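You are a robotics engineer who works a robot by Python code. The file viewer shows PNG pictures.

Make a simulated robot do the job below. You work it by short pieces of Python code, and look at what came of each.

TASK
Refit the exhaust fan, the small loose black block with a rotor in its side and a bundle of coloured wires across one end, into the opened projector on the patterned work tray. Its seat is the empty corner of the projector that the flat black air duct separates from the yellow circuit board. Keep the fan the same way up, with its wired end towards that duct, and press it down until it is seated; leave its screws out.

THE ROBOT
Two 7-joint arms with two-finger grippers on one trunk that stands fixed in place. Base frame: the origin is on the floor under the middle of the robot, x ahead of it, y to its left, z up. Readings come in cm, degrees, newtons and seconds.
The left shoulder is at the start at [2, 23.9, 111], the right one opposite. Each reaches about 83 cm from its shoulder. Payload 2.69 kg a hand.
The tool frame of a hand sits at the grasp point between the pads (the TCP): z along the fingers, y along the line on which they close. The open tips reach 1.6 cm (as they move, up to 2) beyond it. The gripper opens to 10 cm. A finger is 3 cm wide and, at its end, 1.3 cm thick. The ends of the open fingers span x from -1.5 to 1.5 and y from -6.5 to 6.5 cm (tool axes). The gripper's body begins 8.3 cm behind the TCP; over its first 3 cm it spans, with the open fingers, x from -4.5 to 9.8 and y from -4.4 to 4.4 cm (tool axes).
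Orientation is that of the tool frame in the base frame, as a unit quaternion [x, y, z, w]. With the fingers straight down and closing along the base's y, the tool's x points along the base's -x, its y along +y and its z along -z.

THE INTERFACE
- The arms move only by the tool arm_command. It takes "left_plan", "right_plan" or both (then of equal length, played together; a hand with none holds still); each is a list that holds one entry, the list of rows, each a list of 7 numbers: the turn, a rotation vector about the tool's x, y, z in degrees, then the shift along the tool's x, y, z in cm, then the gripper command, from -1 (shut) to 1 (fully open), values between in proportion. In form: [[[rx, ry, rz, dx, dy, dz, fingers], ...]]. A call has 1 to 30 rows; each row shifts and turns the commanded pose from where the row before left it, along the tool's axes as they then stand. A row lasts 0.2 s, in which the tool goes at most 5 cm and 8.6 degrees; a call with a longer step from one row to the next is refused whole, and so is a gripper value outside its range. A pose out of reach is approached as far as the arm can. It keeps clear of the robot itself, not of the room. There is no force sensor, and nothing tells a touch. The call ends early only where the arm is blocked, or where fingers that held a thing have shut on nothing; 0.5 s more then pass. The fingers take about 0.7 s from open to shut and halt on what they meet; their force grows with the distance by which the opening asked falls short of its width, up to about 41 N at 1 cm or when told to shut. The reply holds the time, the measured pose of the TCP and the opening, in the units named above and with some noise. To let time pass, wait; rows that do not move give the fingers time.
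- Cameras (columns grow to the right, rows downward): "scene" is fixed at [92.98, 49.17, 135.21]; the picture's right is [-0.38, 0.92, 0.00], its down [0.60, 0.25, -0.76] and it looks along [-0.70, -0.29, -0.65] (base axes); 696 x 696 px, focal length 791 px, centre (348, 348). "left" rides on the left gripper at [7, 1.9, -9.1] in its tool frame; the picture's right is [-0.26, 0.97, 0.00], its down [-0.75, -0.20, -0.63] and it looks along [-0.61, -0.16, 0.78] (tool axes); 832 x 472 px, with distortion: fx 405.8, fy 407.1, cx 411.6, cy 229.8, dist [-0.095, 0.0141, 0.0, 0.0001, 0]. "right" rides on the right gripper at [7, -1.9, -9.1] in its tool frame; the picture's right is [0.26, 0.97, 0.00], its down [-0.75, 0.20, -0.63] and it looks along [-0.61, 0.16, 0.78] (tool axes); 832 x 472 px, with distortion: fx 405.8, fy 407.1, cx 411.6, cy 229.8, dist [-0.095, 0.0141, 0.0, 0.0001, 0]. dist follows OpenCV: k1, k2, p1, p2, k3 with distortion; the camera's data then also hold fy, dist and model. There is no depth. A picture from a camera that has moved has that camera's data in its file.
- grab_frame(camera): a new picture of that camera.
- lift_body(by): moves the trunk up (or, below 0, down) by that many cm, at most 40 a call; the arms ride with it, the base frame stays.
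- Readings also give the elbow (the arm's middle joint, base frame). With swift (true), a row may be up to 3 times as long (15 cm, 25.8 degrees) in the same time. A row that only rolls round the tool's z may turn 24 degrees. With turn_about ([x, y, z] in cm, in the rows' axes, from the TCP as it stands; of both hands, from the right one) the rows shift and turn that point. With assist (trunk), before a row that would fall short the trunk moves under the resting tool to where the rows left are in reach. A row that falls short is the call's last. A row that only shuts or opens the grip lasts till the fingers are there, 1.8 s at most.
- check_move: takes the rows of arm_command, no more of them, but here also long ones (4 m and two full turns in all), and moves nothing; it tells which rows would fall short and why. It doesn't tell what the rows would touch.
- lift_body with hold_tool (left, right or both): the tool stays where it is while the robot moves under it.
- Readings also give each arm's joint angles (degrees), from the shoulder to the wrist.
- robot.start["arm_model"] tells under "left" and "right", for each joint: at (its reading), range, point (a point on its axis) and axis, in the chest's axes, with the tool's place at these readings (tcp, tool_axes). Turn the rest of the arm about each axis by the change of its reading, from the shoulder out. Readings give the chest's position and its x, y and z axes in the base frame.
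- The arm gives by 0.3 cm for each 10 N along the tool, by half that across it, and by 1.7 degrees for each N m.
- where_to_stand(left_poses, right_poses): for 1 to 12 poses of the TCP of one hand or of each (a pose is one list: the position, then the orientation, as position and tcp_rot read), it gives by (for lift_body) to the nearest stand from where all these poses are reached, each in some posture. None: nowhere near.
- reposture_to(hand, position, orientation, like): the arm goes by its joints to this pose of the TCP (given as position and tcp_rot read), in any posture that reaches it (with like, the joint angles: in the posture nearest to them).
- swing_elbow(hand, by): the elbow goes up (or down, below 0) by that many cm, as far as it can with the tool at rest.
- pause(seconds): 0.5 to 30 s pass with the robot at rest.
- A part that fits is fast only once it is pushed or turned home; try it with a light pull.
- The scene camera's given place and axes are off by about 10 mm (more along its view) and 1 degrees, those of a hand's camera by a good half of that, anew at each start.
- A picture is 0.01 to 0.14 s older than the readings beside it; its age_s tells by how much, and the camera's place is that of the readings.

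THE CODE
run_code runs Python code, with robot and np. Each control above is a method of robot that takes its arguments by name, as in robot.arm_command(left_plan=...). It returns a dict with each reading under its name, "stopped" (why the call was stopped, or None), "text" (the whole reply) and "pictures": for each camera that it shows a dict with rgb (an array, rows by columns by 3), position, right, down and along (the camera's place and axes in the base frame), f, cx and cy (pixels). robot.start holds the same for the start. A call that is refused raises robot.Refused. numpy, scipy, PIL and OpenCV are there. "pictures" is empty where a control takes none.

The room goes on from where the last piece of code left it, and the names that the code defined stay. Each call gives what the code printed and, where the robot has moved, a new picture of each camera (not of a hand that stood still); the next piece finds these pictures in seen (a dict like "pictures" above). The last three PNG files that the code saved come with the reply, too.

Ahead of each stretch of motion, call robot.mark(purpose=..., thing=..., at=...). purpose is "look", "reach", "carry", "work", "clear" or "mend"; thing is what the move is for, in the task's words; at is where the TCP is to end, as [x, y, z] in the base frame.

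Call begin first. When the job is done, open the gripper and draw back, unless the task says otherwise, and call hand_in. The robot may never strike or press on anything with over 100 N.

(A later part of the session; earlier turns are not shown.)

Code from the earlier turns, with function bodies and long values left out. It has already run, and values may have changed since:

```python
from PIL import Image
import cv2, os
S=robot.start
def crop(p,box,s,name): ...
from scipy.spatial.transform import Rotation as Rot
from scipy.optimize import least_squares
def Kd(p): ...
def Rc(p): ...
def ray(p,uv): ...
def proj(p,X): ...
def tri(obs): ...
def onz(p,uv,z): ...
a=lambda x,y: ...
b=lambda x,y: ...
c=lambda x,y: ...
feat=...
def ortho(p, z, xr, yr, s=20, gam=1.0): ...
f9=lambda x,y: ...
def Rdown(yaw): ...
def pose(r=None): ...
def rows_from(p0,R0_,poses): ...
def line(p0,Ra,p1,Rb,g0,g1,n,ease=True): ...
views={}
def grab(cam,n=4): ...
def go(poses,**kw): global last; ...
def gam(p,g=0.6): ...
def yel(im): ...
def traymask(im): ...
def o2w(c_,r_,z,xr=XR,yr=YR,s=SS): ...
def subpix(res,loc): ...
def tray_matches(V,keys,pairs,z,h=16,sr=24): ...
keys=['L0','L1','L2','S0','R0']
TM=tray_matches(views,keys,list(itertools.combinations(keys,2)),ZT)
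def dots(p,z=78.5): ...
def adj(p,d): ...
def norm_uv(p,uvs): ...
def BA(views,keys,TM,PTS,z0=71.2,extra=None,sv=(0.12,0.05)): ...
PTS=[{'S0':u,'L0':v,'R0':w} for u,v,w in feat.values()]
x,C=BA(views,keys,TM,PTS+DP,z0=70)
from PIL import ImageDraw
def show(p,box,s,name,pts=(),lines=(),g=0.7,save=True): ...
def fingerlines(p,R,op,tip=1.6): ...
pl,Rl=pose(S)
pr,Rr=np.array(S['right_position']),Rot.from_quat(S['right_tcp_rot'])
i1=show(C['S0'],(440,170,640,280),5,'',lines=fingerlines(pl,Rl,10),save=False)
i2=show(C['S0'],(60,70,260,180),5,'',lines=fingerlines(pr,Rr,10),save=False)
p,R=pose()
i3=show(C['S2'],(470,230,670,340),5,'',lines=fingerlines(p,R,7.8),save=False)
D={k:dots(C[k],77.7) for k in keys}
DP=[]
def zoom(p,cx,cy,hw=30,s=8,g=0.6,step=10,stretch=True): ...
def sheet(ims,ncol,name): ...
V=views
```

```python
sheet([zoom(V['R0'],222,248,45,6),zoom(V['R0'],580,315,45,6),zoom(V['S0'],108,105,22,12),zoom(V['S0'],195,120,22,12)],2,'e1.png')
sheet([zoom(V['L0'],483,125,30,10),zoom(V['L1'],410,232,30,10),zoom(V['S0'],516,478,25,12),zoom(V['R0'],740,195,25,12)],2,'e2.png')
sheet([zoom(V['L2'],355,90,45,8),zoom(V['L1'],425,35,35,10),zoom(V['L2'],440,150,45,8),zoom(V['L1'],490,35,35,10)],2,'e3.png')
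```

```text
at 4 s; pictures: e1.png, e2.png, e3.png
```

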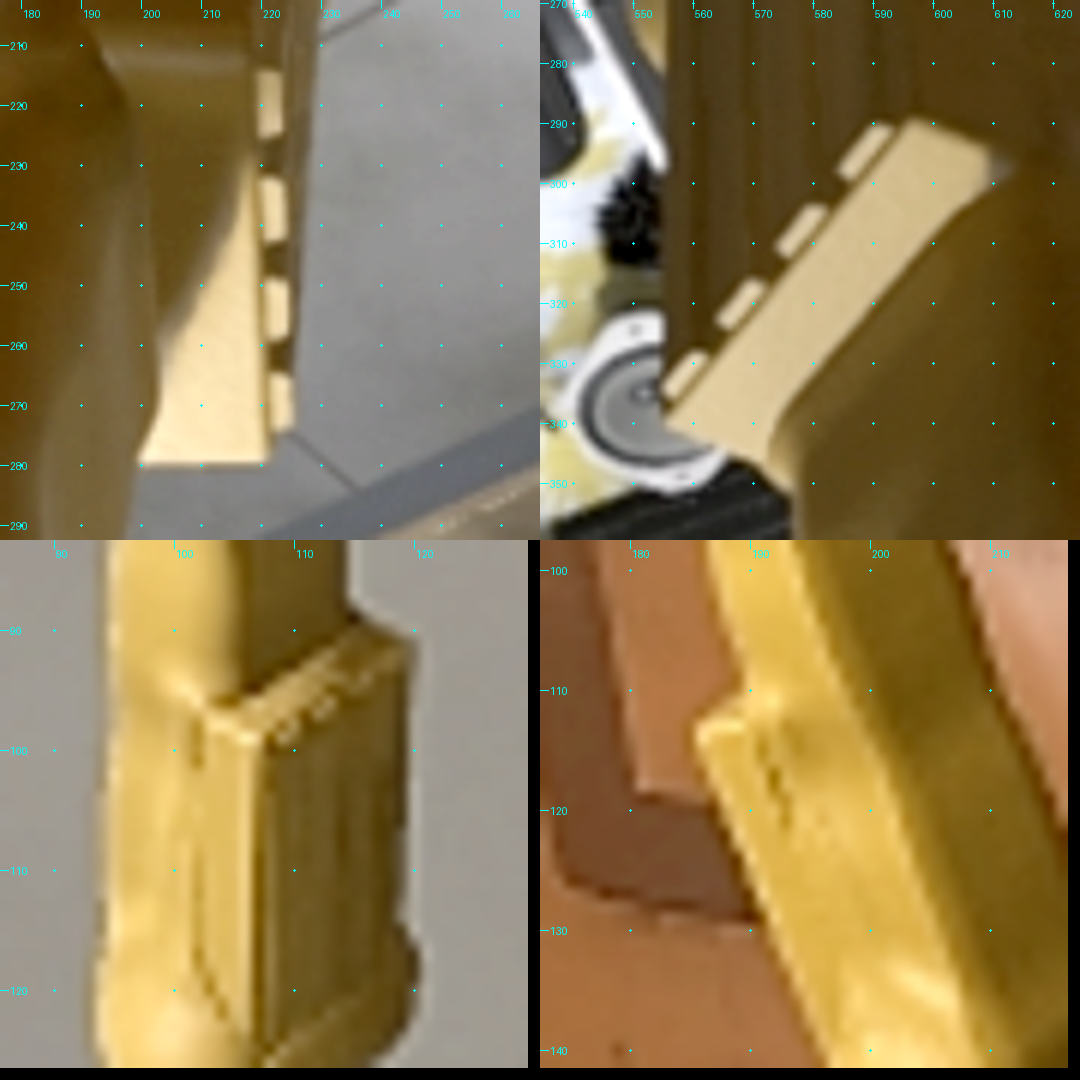

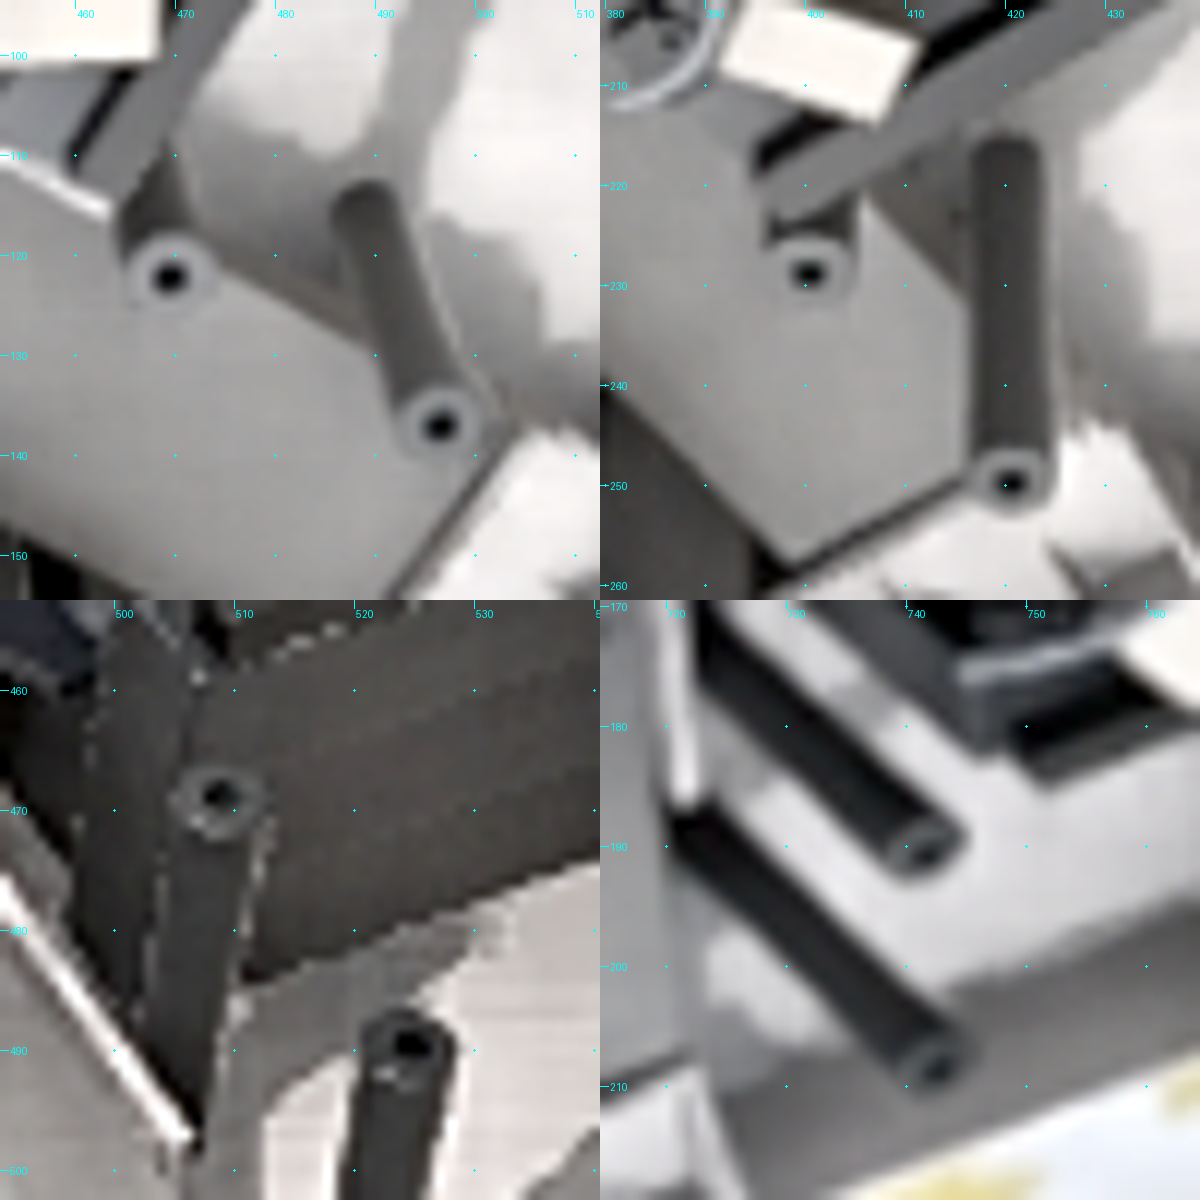

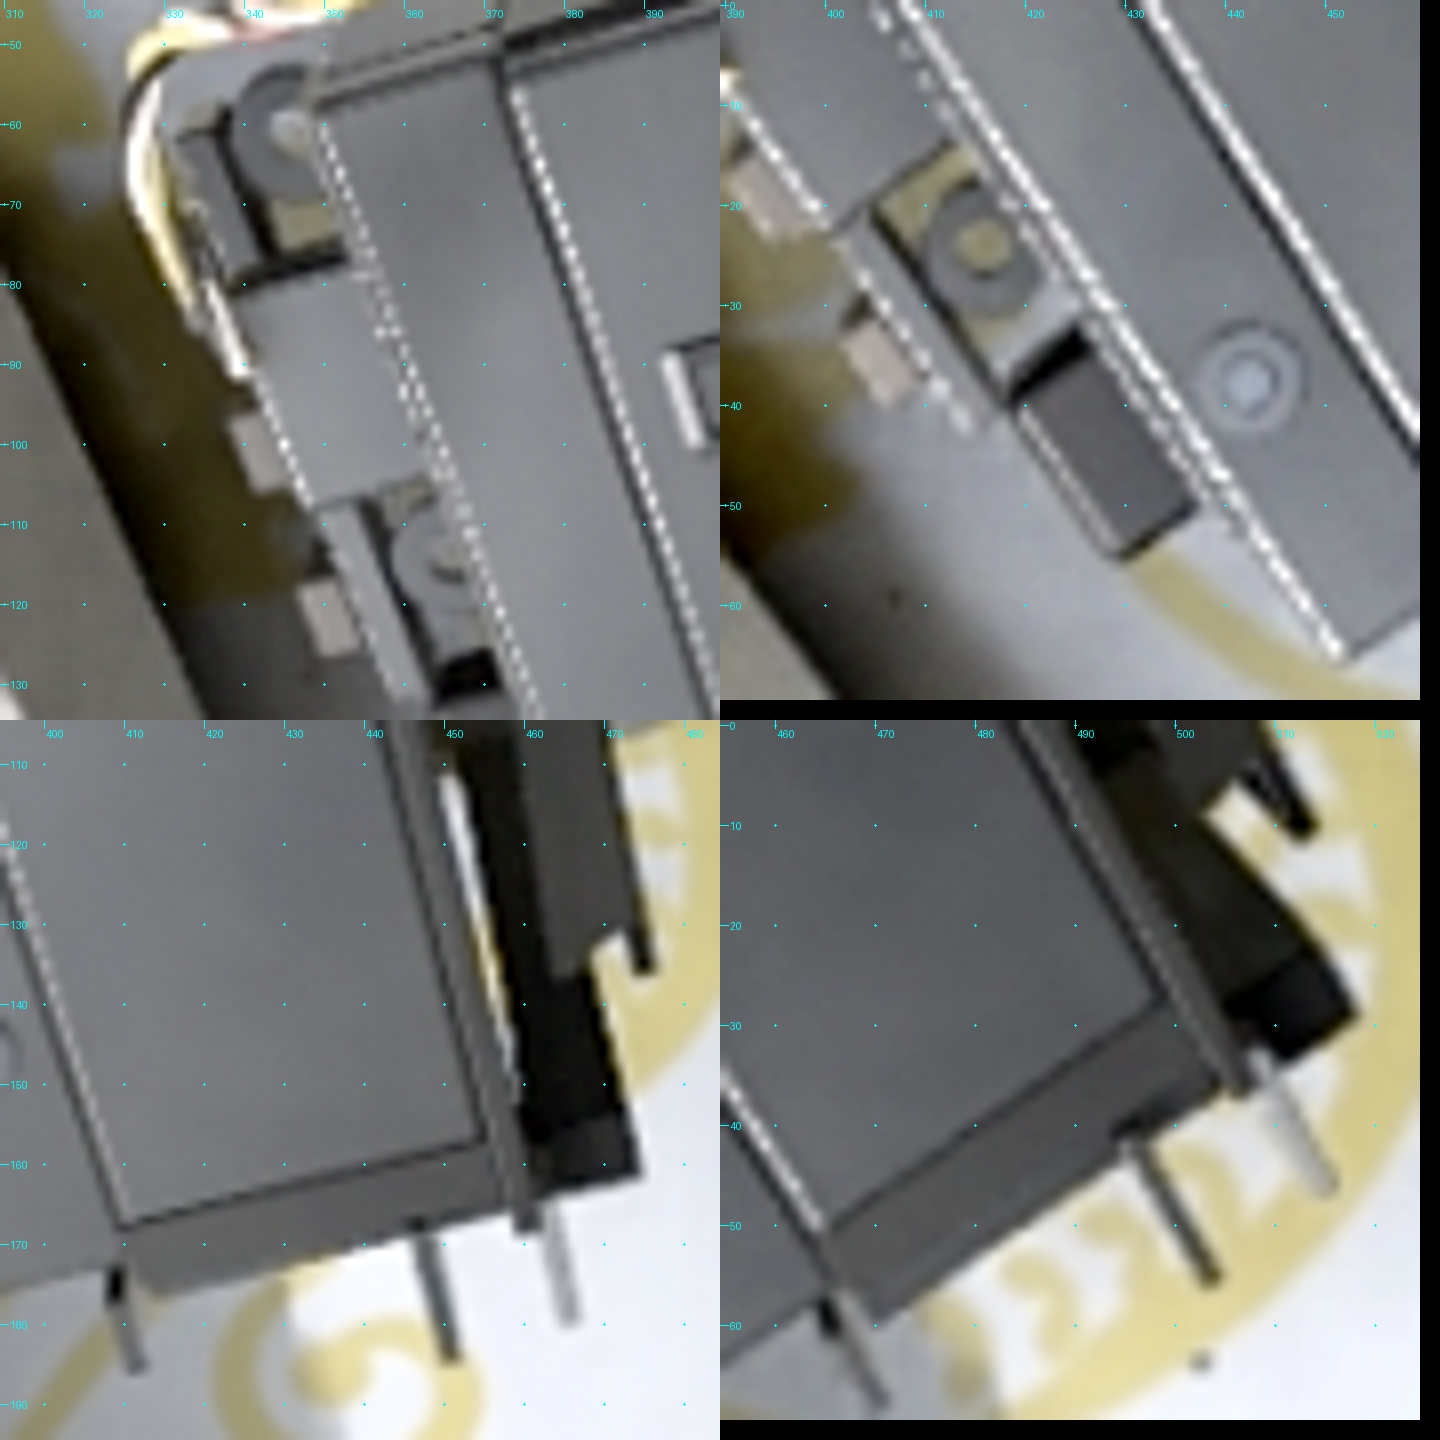

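```python
# tool pose of a hand view from its nominal camera data
def nominal_mount(p,pos,R):
    U,_,Vt=np.linalg.svd(Rc(p));return R.inv().apply(p['position']-pos),R.inv()*Rot.from_matrix(U@Vt)
mL=nominal_mount(S['pictures']['left'],pl,Rl);mR=nominal_mount(S['pictures']['right'],pr,Rr)
print(mL[0],mL[1].as_matrix().T, nominal_mount(views['L2'],*pose())[0])
def toolpose(p,m=mL):
    U,_,Vt=np.linalg.svd(Rc(p));R=Rot.from_matrix(U@Vt)*m[1].inv();return p['position']-R.apply(m[0]),R
PAD=[ # camera, hand view, opening idx, sx, sy, uv
('L2','L2',1,1,-1,(280.3,279.5)),('L2','L2',1,-1,-1,(313.3,327.7)),('L2','L2',1,1,1,(567.5,217.8)),('L2','L2',1,-1,1,(568.8,280.7)),
('L0','L0',0,1,-1,(256.5,287.3)),('L0','L0',0,-1,-1,(291,333)),('L0','L0',0,1,1,(598.7,215.8)),('L0','L0',0,-1,1,(598,278.5)),
('S2','L2',1,-1,-1,(544,291.5)),('S2','L2',1,-1,1,(605,275)),('S2','L2',1,1,1,(592,264.3)),
('S0','L0',0,-1,-1,(487,200)),('S0','L0',0,-1,1,(588.3,220)),
('R0','R0',0,1,-1,(218,212.3)),('R0','R0',0,-1,-1,(221.3,279.7)),('R0','R0',0,1,1,(596.5,289)),('R0','R0',0,-1,1,(554.5,340.7)),
('S0','R0',0,-1,-1,(107,99)),('S0','R0',0,1,-1,(119.5,90.5)),('S0','R0',0,-1,1,(185.3,113.8))]
NOP=2
def BA2(views,keys,TM,PTS,PAD,NOP,x0=None,sv=(0.12,0.05)):
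    Lk=[k for k in keys if k[0]=='L']
    grp={}
    for ka,ua,kb,ub in TM: grp.setdefault((ka,kb),[]).append((ua,ub))
    G=[(ka,kb,np.array([v[0] for v in vs]),np.array([v[1] for v in vs])) for (ka,kb),vs in grp.items()]
    G=[(ka,kb,ua,ub,norm_uv(views[ka],ua),norm_uv(views[kb],ub)) for ka,kb,ua,ub in G]
    PN=[[(k,np.array(uv),norm_uv(views[k],[uv])[0]) for k,uv in o.items()] for o in PTS]
    n0=19+6*len(Lk)
    def cams(x):
        C={};T={}
        for k in views:
            if k[0]=='L':
                v=views[k]
                if k in Lk: i=Lk.index(k);v=adj(v,x[19+6*i:25+6*i])
                T[k]=toolpose(v);C[k]=adj(v,x[0:6])
            elif k[0]=='S': C[k]=adj(views[k],x[6:12])
            else: C[k]=adj(views[k],x[12:18]);T[k]=toolpose(views[k],mR)
        return C,T
    def res(x,split=False):
        C,T=cams(x);z=x[18];r=[]
        for ka,kb,ua,ub,na,nb in G:
            Xs=[]
            for k,n in((ka,na),(kb,nb)):
                v=n@Rc(C[k]).T;o=C[k]['position'];Xs.append(o+v*((z-o[2])/v[:,2])[:,None])
            X=(Xs[0]+Xs[1])/2
            r+=[(proj(C[ka],X)-ua).ravel()/0.3,(proj(C[kb],X)-ub).ravel()/0.3]
        for o in PN:
            A=np.zeros((3,3));b_=np.zeros(3)
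            for k,uv,n in o:
                v=Rc(C[k])@n;v/=np.linalg.norm(v);M=np.eye(3)-np.outer(v,v);A+=M;b_+=M@C[k]['position']
            X=np.linalg.solve(A,b_)
            for k,uv,n in o: r.append((proj(C[k],X)[0]-uv)/0.3)
        rp=[]
        for ck,hk,oi,sx,sy,uv in PAD:
            X=T[hk][0]+T[hk][1].apply([sx*x[n0],sy*x[n0+1+2*oi],x[n0+2+2*oi]])
            rp.append((proj(C[ck],X)[0]-uv))
        r=np.concatenate(r)
        if split: return r*0.3,np.array(rp)
        r=np.sign(r)*np.sqrt(2*np.log1p(r*r/2))
        pr=[np.ravel(rp)/0.7,x[0:3]/0.5,x[3:6]/0.5,x[6:9]/0.8,x[9:12]/[1,1,2],x[12:15]/0.5,x[15:18]/0.5]
        for i in range(len(Lk)): pr+=[x[19+6*i:22+6*i]/sv[0],x[22+6*i:25+6*i]/sv[1]]
        return np.concatenate([r]+pr)
    xi=np.zeros(n0+1+2*NOP);xi[18]=70;xi[n0]=1;xi[n0+1::2]=4;xi[n0+2::2]=-2
    if x0 is not None: xi[:19]=x0[:19]
    s=least_squares(res,xi,x_scale=0.1)
    sd=np.sqrt(np.diag(np.linalg.inv(s.jac.T@s.jac)))
    rr,rp=res(s.x,True)
    print('median px',np.median(np.abs(rr)),'p95',np.percentile(np.abs(rr),95),'pad',rp.round(1).tolist())
    print('L',s.x[:6],'sd',sd[:6]);print('S',s.x[6:12],sd[6:12]);print('R',s.x[12:18]);print('zt',s.x[18],sd[18]);print(s.x[19:n0].reshape(-1,6),s.x[n0:])
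    return (s.x,*cams(s.x))
F={'post1':{'L0':(469.5,122.2),'L1':(400.3,228.7),'S0':(508.6,468.9),'R0':(741.3,190.3)},
'post2':{'L0':(496.6,137),'L1':(420.6,249.6),'S0':(524.6,489.5),'R0':(742.5,208.3)},
'dimple':{'L1':(442.2,37.6),'L2':(300+452/5-.5,737/5-.5),'S0':f9(456,414)},
'topcornerA':{'L1':(464.8,50.8),'L2':(410,168),'S0':f9(562,466)},
'topcornerB':{'L1':(498.8,27.8),'L2':(455,156.7)},
'frameA':{'L1':(452,65.7),'L2':(300+468/5-.5,883/5-.5)},
'lug2':{'L1':(415.7,24.6),'L2':(366.6,114)},
'tab':{'L1':(429.5,55.7),'L2':(300+361/5-.5,761/5-.5)},
'rib1':{'L1':(470.6,68.3),'L2':(411.8,186)},
'rib2':{'L1':(503.8,55.8),'L2':(451,184.6)},
'rib3':{'L1':(515.3,47),'L2':(466,180.2)},
'shroudA':{'L1':(518.6,29.2),'L2':(474.8,161.7)},
'shroudB':{'L1':(513.3,11),'L2':(475.3,136.2)},
'frameB':{'L1':(506.8,37.2),'L2':(460.6,168.5)},
}
x,C,T=BA2(views,keys,TM,DP+[F['post1'],F['post2'],F['dimple']],PAD,2,x)
def triF(o): return tri([(C[k],uv) for k,uv in o.items()])
for k,o in F.items(): print(k,*triF(o))
```

```text
[ 7.11  1.94 -9.21] [[-0.26  0.97 -0.  ]
 [-0.75 -0.2  -0.63]
 [-0.61 -0.16  0.78]] [ 6.94  2.07 -9.04]
median px 0.04300893094404046 p95 0.2551761306547547 pad [[-0.4, -0.1], [0.2, -0.4], [-0.4, 1.5], [0.9, -0.6], [-0.6, -0.3], [0.8, 0.8], [-0.1, -0.1], [-0.6, -0.7], [0.3, 0.7], [-1.0, 0.4], [-0.0, 0.6], [0.0, 0.2], [0.2, -0.2], [-0.3, -0.4], [-0.2, 1.2], [-0.1, -0.1], [0.5, -0.5], [0.1, 0.1], [0.3, 0.1], [0.5, -0.3]]
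L [-0.42 -0.57  0.45 -0.25  0.05 -0.49] sd [0.07 0.08 0.06 0.02 0.21 0.26]
S [-0.49 -0.44  0.66 -0.41  0.55 -2.23] [0.02 0.05 0.04 0.08 0.26 0.23]
R [-0.01 -0.13 -0.38 -0.08  0.09  0.47]
zt 70.11750793690351 0.34199015867448224
[[-0.12  0.09  0.04  0.06  0.02  0.03]
 [-0.   -0.01 -0.01  0.04  0.   -0.01]
 [ 0.04 -0.04  0.04 -0.02 -0.01 -0.14]] [ 1.04  4.32 -2.46  3.64 -2.35]
post1 [42.29 43.99 75.67] [array([-0.2,  0.1]), array([-0.2, -0.1]), array([0.2, 0.2]), array([0.2, 0.1])]
post2 [44.25 46.01 75.69] [array([-0.2, -0. ]), array([-0.1, -0.1]), array([0. , 0.2]), array([0.3, 0.1])]
dimple [27.16 44.25 76.75] [array([-0.2,  0. ]), array([-0.2, -0.1]), array([0.2, 0. ])]
topcornerA [27.67 45.67 76.81] [array([-0.6,  0.4]), array([-0. , -0.5]), array([ 0.4, -0. ])]
topcornerB [26.08 47.31 76.76] [array([ 0.2, -0.1]), array([-0.3, -0. ])]
frameA [28.67 45.2  76.58] [array([ 0.3, -0.1]), array([-0.4, -0. ])]
lug2 [27.18 42.77 74.47] [array([ 0.4, -0.1]), array([-0.5, -0.1])]
tab [28.74 43.88 75.05] [array([ 0.2, -0. ]), array([-0.2, -0. ])]
rib1 [28.55 46.26 76.89] [array([ 0., -0.]), array([-0., -0.])]
rib2 [27.52 48.   76.83] [array([ 0., -0.]), array([-0., -0.])]
rib3 [26.91 48.52 76.85] [array([ 0.1, -0.1]), array([-0.2, -0. ])]
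shroudA [26.05 48.58 76.23] [array([ 0., -0.]), array([-0.,  0.])]
shroudB [25.36 48.35 74.77] [array([ 0.1, -0. ]), array([-0.1,  0. ])]
frameB [26.47 47.89 76.85] [array([ 0.3, -0.1]), array([-0.4, -0. ])]
at 4 s; pictures: none, as the robot has not moved
```

```python
def mount(sg):
    a_=np.radians(15*sg);t=np.radians(39)
    right=np.array([-np.sin(a_),np.cos(a_),0]);h=np.array([-np.cos(a_),-np.sin(a_),0])
    along=h*np.sin(t)+np.array([0,0,np.cos(t)]);down=np.cross(along,right)
    return np.array([7,1.9*sg,-9.1]),Rot.from_matrix(np.c_[right,down,along])
mL,mR=mount(1),mount(-1)
def toolpose(p,m=None):
    m=m or mL
    U,_,Vt=np.linalg.svd(Rc(p));R=Rot.from_matrix(U@Vt)*m[1].inv();return p['position']-R.apply(m[0]),R
ypr=lambda R:(R*Rot.from_quat([0,1,0,0]).inv()).as_euler('ZYX',degrees=True)
for k in('L0','L1','L2'): q,Q=toolpose(views[k]);print(k,q,ypr(Q))
q,Q=toolpose(views['R0'],mR);print(q,ypr(Q))
x,C,T=BA2(views,keys,TM,DP+[F['post1'],F['post2'],F['dimple']],PAD,2,x)
zoom(V['L0'],515,95,70,9,stretch=False).save('e1.png')
zoom(V['S0'],550,485,62,10,stretch=False,g=0.5).save('e2.png')
sheet([zoom(V['L1'],450,215,62,7,stretch=False),zoom(V['R0'],765,175,54,8,stretch=False,g=0.5)],2,'e3.png')
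```

```text
L0 [34.11 41.59 98.33] [-0.03  0.09 -0.17]
L1 [28.95 43.19 91.64] [24.87  0.06 -0.16]
L2 [24.89 44.64 84.89] [44.89 -0.4   0.07]
[ 36.18   4.84 102.55] [-0.01  0.02 -0.09]
median px 0.0446234050489096 p95 0.2638513825988652 pad [[-0.5, -0.4], [0.2, -0.6], [-0.3, 1.7], [0.8, -0.4], [-0.6, -0.8], [0.8, 0.3], [-0.0, -0.0], [-0.7, -0.7], [0.2, 0.7], [-1.1, 0.4], [-0.0, 0.6], [0.1, 0.2], [0.2, -0.1], [-0.0, -0.8], [-0.2, 0.8], [0.0, 0.8], [0.4, 0.3], [0.1, -0.0], [0.4, 0.0], [0.3, -0.6]]
L [-0.38 -0.58  0.49 -0.26 -0.06 -0.51] sd [0.07 0.08 0.06 0.02 0.21 0.26]
S [-0.49 -0.43  0.65 -0.33  0.45 -1.94] [0.02 0.05 0.04 0.08 0.26 0.23]
R [ 0.03 -0.14 -0.39  0.08  0.07  0.46]
zt 70.22136945549236 0.34137669713754365
[[-0.17  0.1  -0.    0.04  0.04  0.02]
 [-0.07 -0.   -0.06  0.06  0.05 -0.03]
 [-0.02 -0.03 -0.01  0.01  0.07 -0.16]] [ 1.04  4.31 -2.32  3.63 -2.23]
at 4 s; pictures: e1.png, e2.png, e3.png
```

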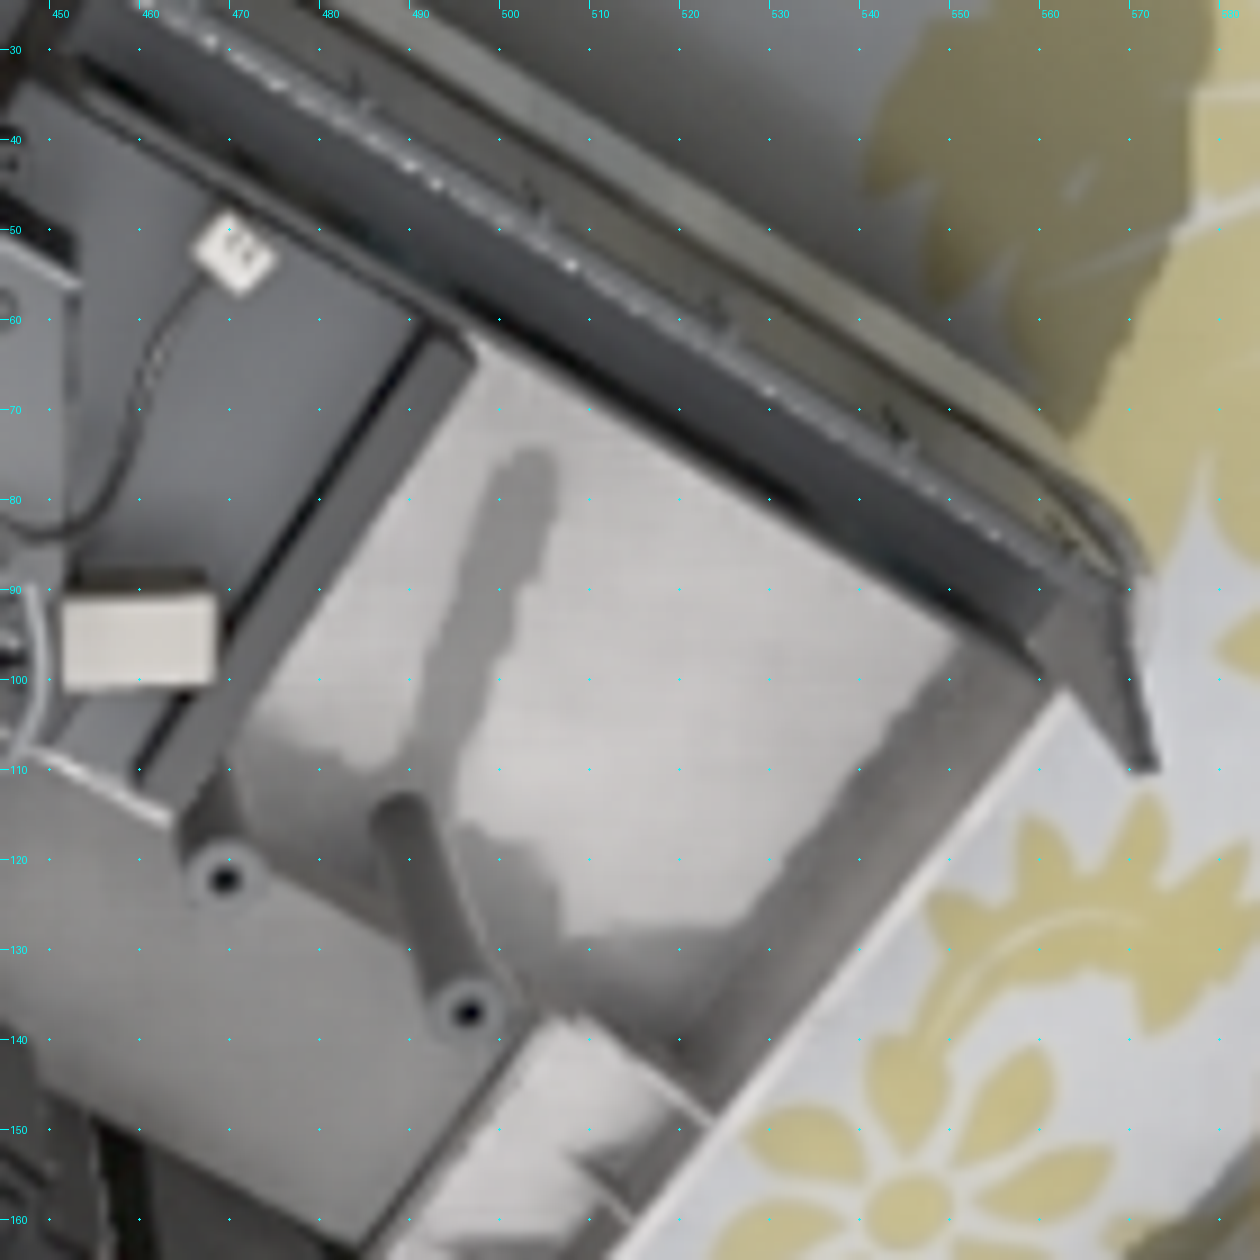

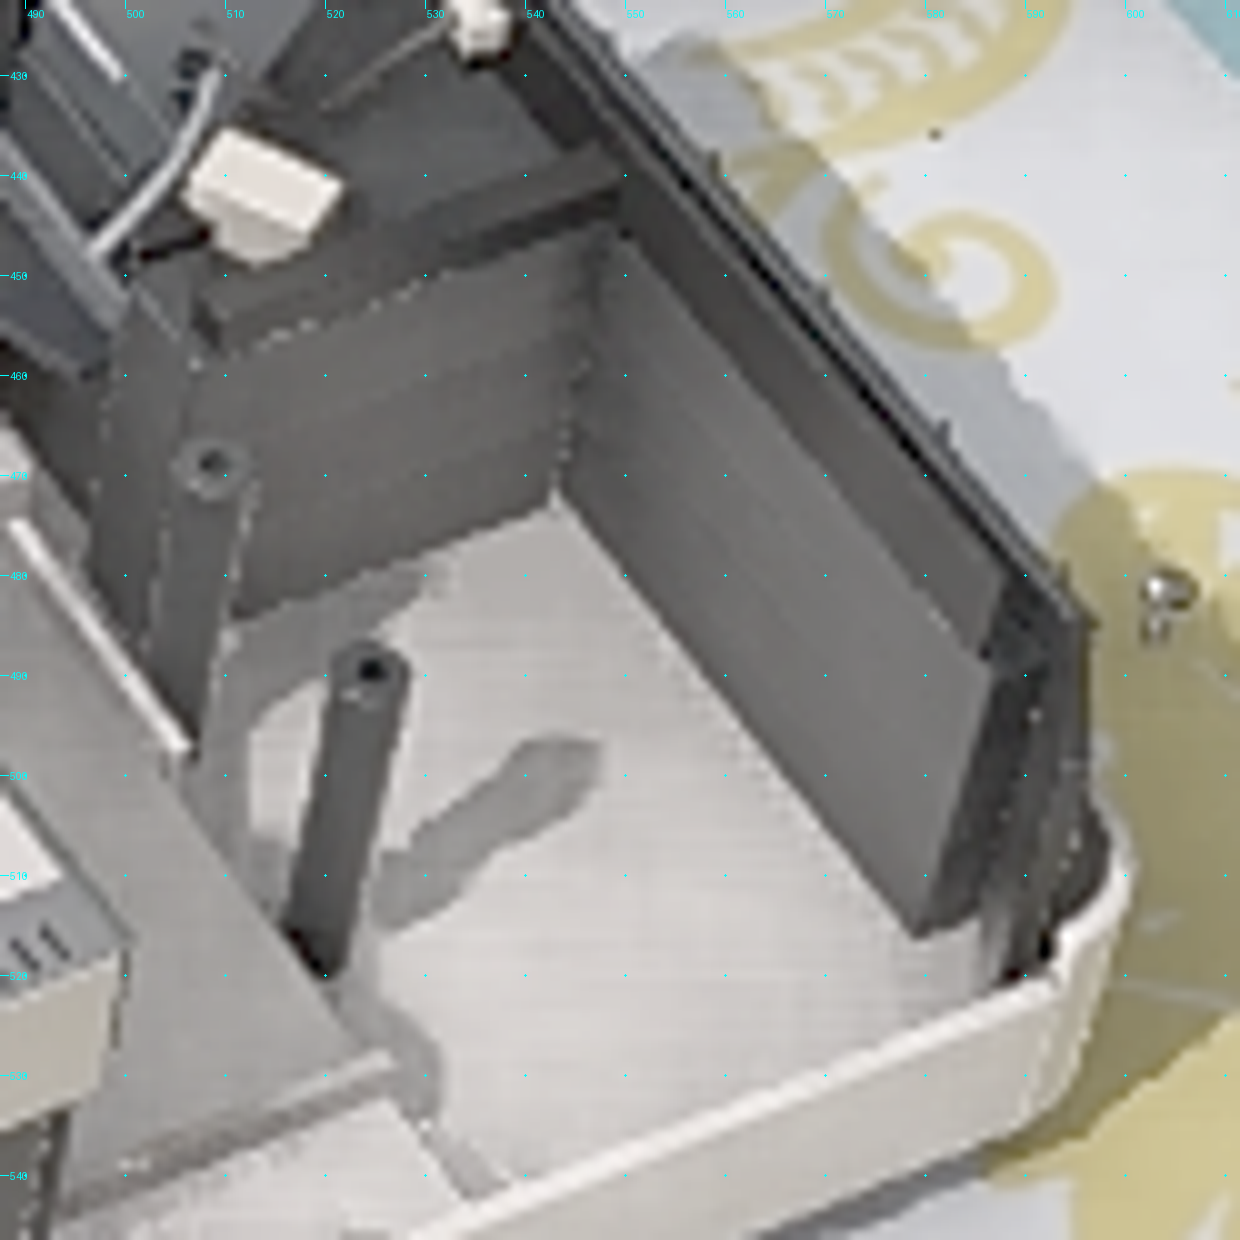

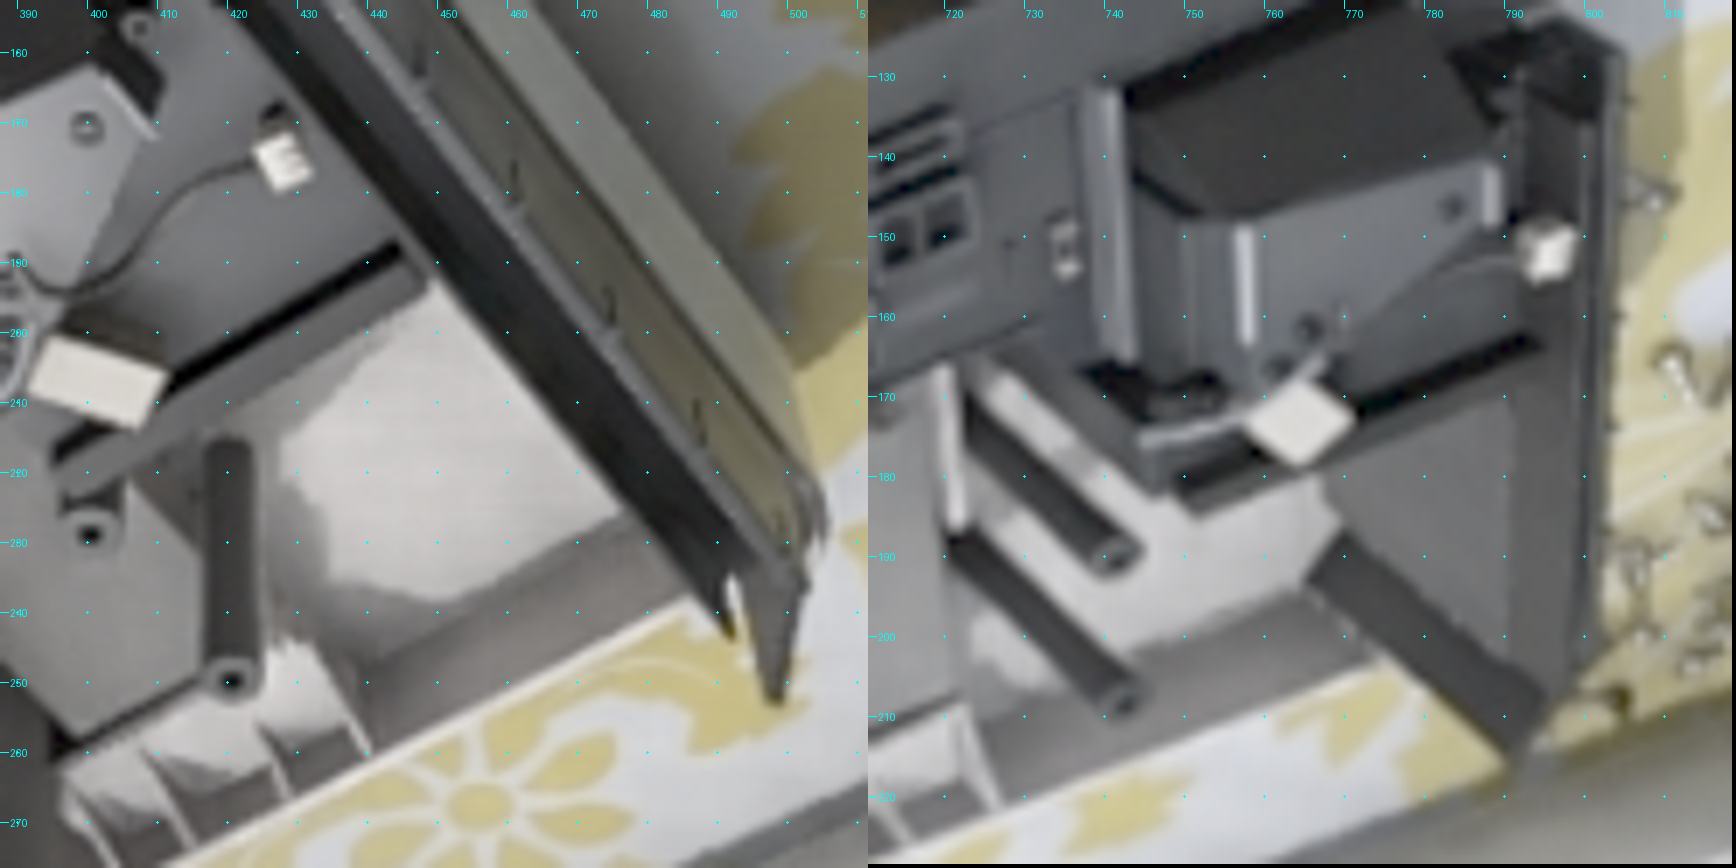

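```python
def triline(obs):
    N=[];d=[]
    for k,u1,u2 in obs:
        o,v1=ray(C[k],u1);_,v2=ray(C[k],u2);n=np.cross(v1,v2);n/=np.linalg.norm(n);N.append(n);d.append(n@o)
    N=np.array(N);dr=np.linalg.svd(N)[2][-1]
    X0=np.linalg.lstsq(np.vstack([N,dr]),np.r_[d,dr@np.array([40,45,75])],rcond=None)[0]
    ends=[]
    for k,u1,u2 in obs[:1]:
        for u in(u1,u2):
            o,v=ray(C[k],u);t=np.linalg.lstsq(np.c_[dr,-v],o-X0,rcond=None)[0];ends.append(X0+dr*t[0])
    return np.array(ends)
P1,P2=triF(F['post1'])[0],triF(F['post2'])[0]
ang=lambda a,b:np.degrees(np.arctan2(b[1]-a[1],b[0]-a[0]))
print(P1,P2,ang(P1,P2),np.linalg.norm(P2-P1))
e=triline([('L0',(468,29.3),(555,84)),('R0',(803.5,130),(801,200)),('L1',(436,155),(474,200.5))]);print('wall top',e,ang(*e))
e=[onz(C['L0'],u,77.5) for u in((468,29.3),(555,84))];print(ang(*e))
e=triline([('L0',(563,101),(513,163)),('L1',(486,238.3),(412,276)),('S0',(592,521),(530,545))]);print('front',e,ang(*e)+90)
TH=45.8
def toS(X,th=None):
    X=np.array(X,float);return Rot.from_euler('z',-(th or TH),degrees=True).apply(X-[P1[0],P1[1],0])
def frS(X): return Rot.from_euler('z',TH,degrees=True).apply(np.array(X,float))+[P1[0],P1[1],0]
print('front',toS(e))
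print('wall top',toS(triline([('L0',(468,29.3),(555,84)),('R0',(803.5,130),(801,200)),('L1',(436,155),(474,200.5))])))
print('duct top',toS(triline([('L0',(497.5,65),(469,110)),('L1',(449,193.5),(400,223.5)),('S0',(549,441),(509,455.5))])))
print('duct top',toS(triline([('L0',(497.5,65),(469,110)),('L1',(449,193.5),(400,223.5)),('R0',(752,185.3),(790,170))])))
print('post2 base',toS(triF({'L0':(488.7,116),'L1':(420,217.5)})[0]))
for zf in(70.5,70.8,71.1):
    print(zf,'wall base',toS([onz(C['S0'],u,zf) for u in((543,471.5),(579,516.5),(585,514))]).round(2).tolist(),'duct base',toS([onz(C['S0'],u,zf) for u in((510.5,485),(542.5,473))]).round(2).tolist(),'p2',toS(onz(C['L1'],(420,217.5),zf)),toS(onz(C['L0'],(488.7,116),zf)),'frontbase',toS(onz(C['L1'],(476,226),zf)))
print('inner wall far-bottom',toS(triF({'S0':(579,516.5),'R0':(765,192.3)})[0]),triF({'S0':(579,516.5),'R0':(765,192.3)})[1])
print('rib top',toS(triF({'S0':(588,480),'L1':(492.5,244),'L0':(560,100)})[0]),triF({'S0':(588,480),'L1':(492.5,244),'L0':(560,100)})[1])
print('corner tip',toS(triF({'L1':(498.3,253.3),'L0':(571.8,110.3)})[0]))
print('bigconn',[toS(triF(o)[0]) for o in({'L0':(468.5,100.5),'L1':(407.2,214),'S0':(518,445.5)},{'L0':(468.5,90.5),'L1':(411.5,205.8),'S0':(521.8,441)})])
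print('smallconn',toS(triF({'L0':(470.5,52.7),'L1':(428,175.5),'S0':(535,423.5)})[0]))
FP={k:triF(o)[0] for k,o in F.items()}
zt_f=FP['dimple'][2];print(FP['dimple'])
g5=lambda x,y:(300+x/5-.5,y/5-.5)
for u1,u2 in [(g5(372,280),g5(552,840)),(g5(635,205),g5(778,787)),(g5(250,300),g5(466,880))]:
    e=[onz(C['L2'],u,zt_f) for u in(u1,u2)];print(e,ang(*e))
```

```text
[42.17 43.99 75.76] [44.12 46.   75.77] 45.936224616647685 2.811023214721058
wall top [[34.71 45.29 76.22]
 [40.43 51.29 76.13]] 46.34394846745264
45.63285332838526
front [[43.51 52.54 73.27]
 [48.69 47.39 73.28]] 45.15975569938212
front [[ 7.07  5.   73.27]
 [ 6.99 -2.3  73.28]]
wall top [[-4.26  6.26 76.22]
 [ 4.03  6.34 76.13]]
duct top [[-0.97  5.24 76.53]
 [-0.92  1.16 76.58]]
duct top [[-1.02  5.26 76.64]
 [-0.85  1.12 76.45]]
post2 base [ 2.8   0.   71.39]
70.5 wall base [[-1.78, 6.08, 70.5], [4.62, 6.09, 70.5], [4.61, 6.83, 70.5]] duct base [[-1.62, 1.95, 70.5], [-1.63, 5.92, 70.5]] p2 [ 3.36 -0.38 70.5 ] [ 3.13 -0.26 70.5 ] frontbase [ 7.43  3.39 70.5 ]
70.8 wall base [[-1.59, 5.9, 70.8], [4.78, 5.91, 70.8], [4.77, 6.64, 70.8]] duct base [[-1.43, 1.79, 70.8], [-1.44, 5.74, 70.8]] p2 [ 3.17 -0.25 70.8 ] [ 3.02 -0.18 70.8 ] frontbase [ 7.2   3.49 70.8 ]
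71.1 wall base [[-1.39, 5.72, 71.1], [4.95, 5.72, 71.1], [4.94, 6.45, 71.1]] duct base [[-1.23, 1.63, 71.1], [-1.24, 5.56, 71.1]] p2 [ 2.98 -0.12 71.1 ] [ 2.9  -0.09 71.1 ] frontbase [ 6.97  3.58 71.1 ]
inner wall far-bottom [ 5.66  4.83 72.32] [array([-1.1,  0.8]), array([ 1.3, -0.1])]
rib top [ 4.92  5.54 76.85] [array([ 0., -0.]), array([-0.3, -0.1]), array([0.4, 0. ])]
corner tip [ 6.65  5.24 76.26]
bigconn [array([-1.48,  1.86, 76.84]), array([-1.88,  2.55, 76.8 ])]
smallconn [-3.34  5.06 76.85]
[27.09 44.25 76.83]
[array([23.56, 41.67, 76.83]), array([27.63, 45.67, 76.83])] 44.482877618631
[array([21.96, 43.31, 76.83]), array([26.01, 47.32, 76.83])] 44.716295323482605
[array([24.21, 40.84, 76.83]), array([28.46, 45.13, 76.83])] 45.256155007822635
at 4 s; pictures: none, as the robot has not moved
```

```python
for z in(74.4,74.7,75.0):
    l1,l2,l2b=onz(C['L2'],(346,60.7),z),onz(C['L2'],(365.8,114.3),z),onz(C['L1'],(415.8,24.9),z);print(z,l1,l2,l2b,ang(l1,l2),np.linalg.norm(l1-l2))
FTH=44.8;LUG1=onz(C['L2'],(346,60.7),74.8)
toF=lambda X:Rot.from_euler('z',-FTH,degrees=True).apply(np.array(X,float)-[LUG1[0],LUG1[1],0])
frF=lambda X:Rot.from_euler('z',FTH,degrees=True).apply(np.array(X,float))+[LUG1[0],LUG1[1],0]
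for k,X in FP.items(): print(k,toF(X))
for n,u in dict(nearA=g5(246,290),nearB=g5(655,190),seam=g5(362,255)).items(): print(n,toF(onz(C['L2'],u,76.8)))
for n,o in dict(conn1={'L2':g5(680,70),'S0':f9(466,118)},conn2={'L2':g5(610,25),'S0':f9(392,105)},wireend={'L2':g5(133,95),'S0':f9(112,222)},
  shroudC={'L2':g5(775,118),'S0':f9(540,155)},brk={'L2':(349,108.5),'S0':f9(235,475)},brk2={'L2':(362.5,103.8),'S0':f9(314,450)}).items():
    X,r=triF(o);print(n,toF(X),r)
print('bottoms',toF([onz(C['S0'],f9(*q),x[18]) for q in [(430,893),(512,875),(676,828),(700,833),(732,822)]]))
def orthoF(p,fr,z,ur,vr,s=100,g=0.6):
    us=np.arange(ur[0],ur[1],1/s);vs=np.arange(vr[0],vr[1],1/s)
    Vv,U=np.meshgrid(vs,us);uv=proj(p,fr(np.c_[U.ravel(),Vv.ravel(),np.full(U.size,z)])).astype(np.float32)
    im=Image.fromarray(cv2.remap(gam(p,g),uv[:,0].reshape(U.shape),uv[:,1].reshape(U.shape),cv2.INTER_CUBIC));d=ImageDraw.Draw(im)
    for u in range(int(np.ceil(ur[0])),int(ur[1])+1):
        d.text((2,(u-ur[0])*s-5),str(u),fill=(0,255,255))
        for v in range(int(np.ceil(vr[0])),int(vr[1])+1):
            X,Y=(v-vr[0])*s,(u-ur[0])*s;d.line([X-3,Y,X+3,Y],fill=(0,255,255));d.line([X,Y-3,X,Y+3],fill=(0,255,255));d.text((X,2),str(v),fill=(0,255,255))
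    return im
sheet([orthoF(C['L2'],frF,76.8,(-2.5,7.5),(-1.5,6.5)),orthoF(C['L2'],frF,74.8,(-2.5,7.5),(-1.5,6.5))],2,'e1.png')
sheet([zoom(V['R0'],800,32,32,12,g=0.45),zoom(V['S2'],550,375,48,8,g=0.45,stretch=False)],2,'e2.png')
```

```text
74.4 [25.15 40.75 74.4 ] [27.2  42.78 74.4 ] [27.17 42.76 74.4 ] 44.79773392338701 2.8889045158113373
74.7 [25.05 40.74 74.7 ] [27.07 42.75 74.7 ] [27.1  42.75 74.7 ] 44.79773392338705 2.8457055559936717
75.0 [24.95 40.74 75.  ] [26.94 42.72 75.  ] [27.04 42.74 75.  ] 44.7977339233871 2.8025065961760065
post1 [14.45 -9.78 75.76]
post2 [17.26 -9.73 75.77]
dimple [ 3.94  1.03 76.83]
topcornerA [ 5.29  1.67 76.88]
topcornerB [ 5.32  3.96 76.83]
frameA [ 5.67  0.64 76.66]
lug2 [ 2.91 -0.03 74.56]
tab [ 4.8  -0.34 75.13]
rib1 [ 6.33  1.47 76.96]
rib2 [ 6.82  3.43 76.91]
rib3 [ 6.75  4.23 76.92]
shroudA [ 6.18  4.87 76.3 ]
shroudB [ 5.54  5.19 74.84]
frameB [ 6.    4.09 76.92]
nearA [-0.59  0.63 76.8 ]
nearB [-0.43  4.17 76.8 ]
seam [-0.59  1.67 76.8 ]
conn1 [-1.21  4.58 76.42] [array([-0.4, -0.1]), array([0.1, 0. ])]
conn2 [-1.77  3.99 76.38] [array([-3.7, -1.5]), array([1.4, 0.1])]
wireend [-2.13 -0.03 75.47] [array([-0.2, -0.1]), array([0.1, 0. ])]
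shroudC [-0.54  5.28 76.08] [array([0.3, 0.1]), array([-0.1,  0. ])]
brk [ 2.21 -0.72 74.95] [array([-1.1, -0.4]), array([0.5, 0.1])]
brk2 [ 2.22  0.19 75.09] [array([2.3, 0.9]), array([-1.1, -0.1])]
bottoms [[ 5.71  0.63 70.22]
 [ 5.85  1.76 70.22]
 [ 5.96  4.15 70.22]
 [ 6.16  4.38 70.22]
 [ 6.15  4.87 70.22]]
at 4 s; pictures: e1.png, e2.png
```

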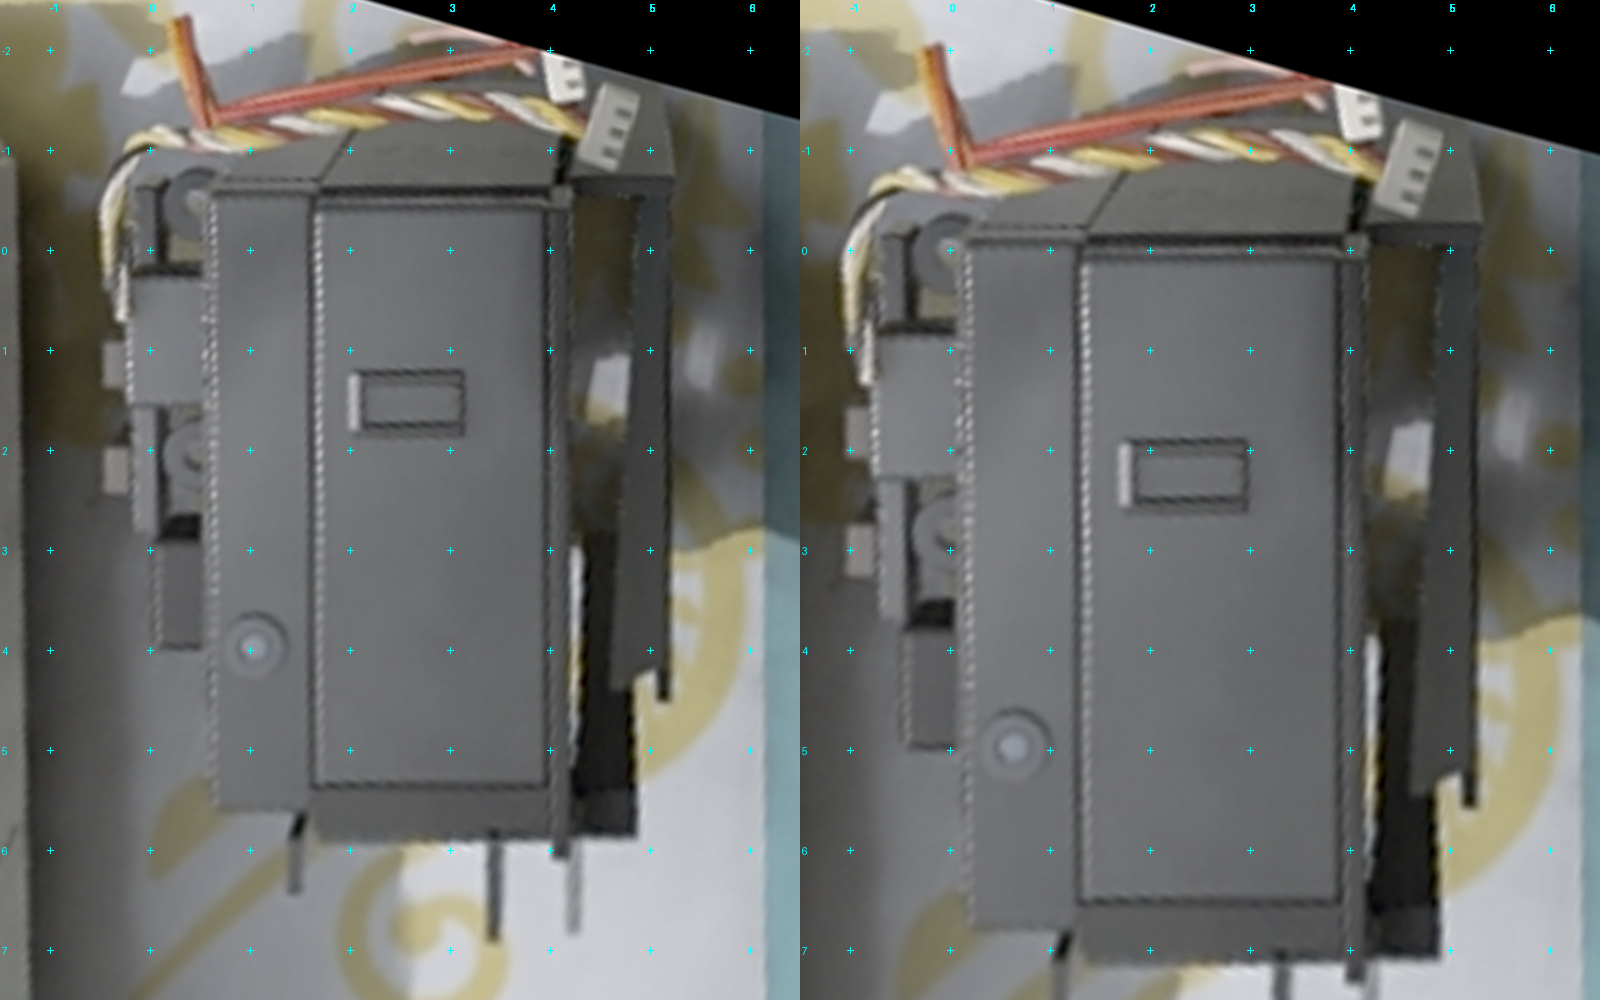

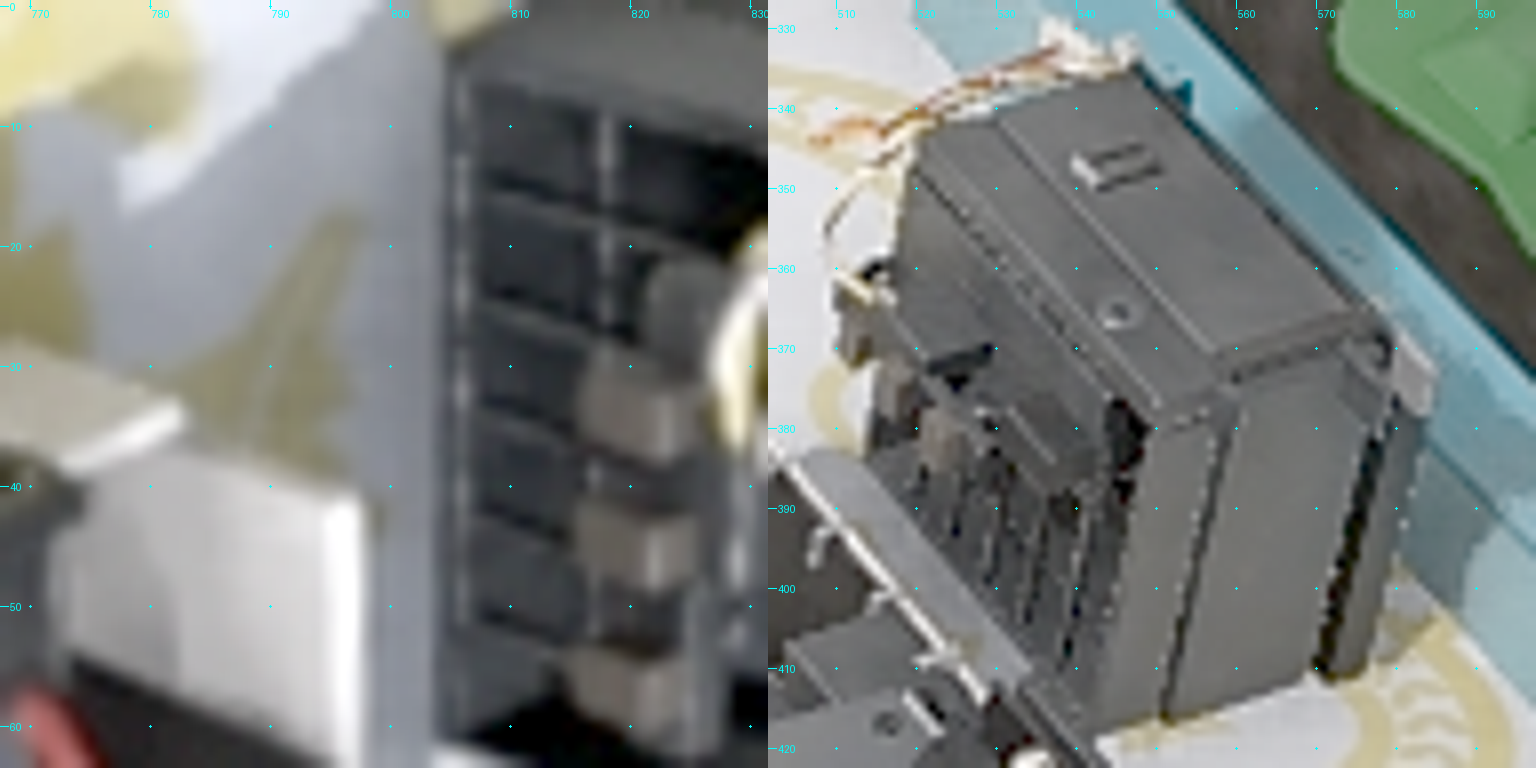

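```python
def in_tool_plane(ck,hk,uv,xv):
    o,v=ray(C[ck],uv);p_,R_=T[hk];o=R_.inv().apply(o-p_);v=R_.inv().apply(v);return o+v*(xv-o[0])/v[0]
for ck,hk,uv in[('S0','L0',(466.3,225.5)),('S0','L0',(598.5,254)),('S2','L2',(529.3,317.5)),('S2','L2',(606,296.5))]:
    print(ck,in_tool_plane(ck,hk,uv,-0.82))
def circle(c,r,n1,n2): t=np.linspace(0,2*np.pi,25);return np.array(c)+r*(np.outer(np.cos(t),n1)+np.outer(np.sin(t),n2))
def balls(ck,hk,op,zc,r=0.68,xs=(-0.82,0.82)):
    p_,R_=T[hk];out=[]
    for sy in(1,-1):
        for xx in xs:
            c_=p_+R_.apply([xx,sy*(op/2+r),zc]);d=c_-C[ck]['position'];d/=np.linalg.norm(d);n1=np.cross(d,[0,0,1]);n1/=np.linalg.norm(n1)
            out.append(circle(c_,r,n1,np.cross(d,n1)))
    return out
i1=show(C['S0'],(440,190,640,280),6,'',lines=balls('S0','L0',10,0.9),save=False)
i3=show(C['S2'],(470,250,670,340),6,'',lines=balls('S2','L2',7.8,1.07),save=False)
i4=show(C['L2'],(200,100,680,320),2.5,'',lines=balls('L2','L2',7.8,1.07),save=False)
sheet([i1,i3,i4],1,'e1.png')
print(T['L2'][0],ypr(T['L2'][1]),frF([2.7,2.4,77.5]))
```

```text
S0 [-0.82 -5.94  0.73]
S0 [-0.82  5.71  0.87]
S2 [-0.82 -4.77  0.85]
S2 [-0.82  4.81  1.03]
[24.84 44.62 85.06] [44.88 -0.41  0.04] [25.24 44.35 77.5 ]
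at 4 s; pictures: e1.png
```

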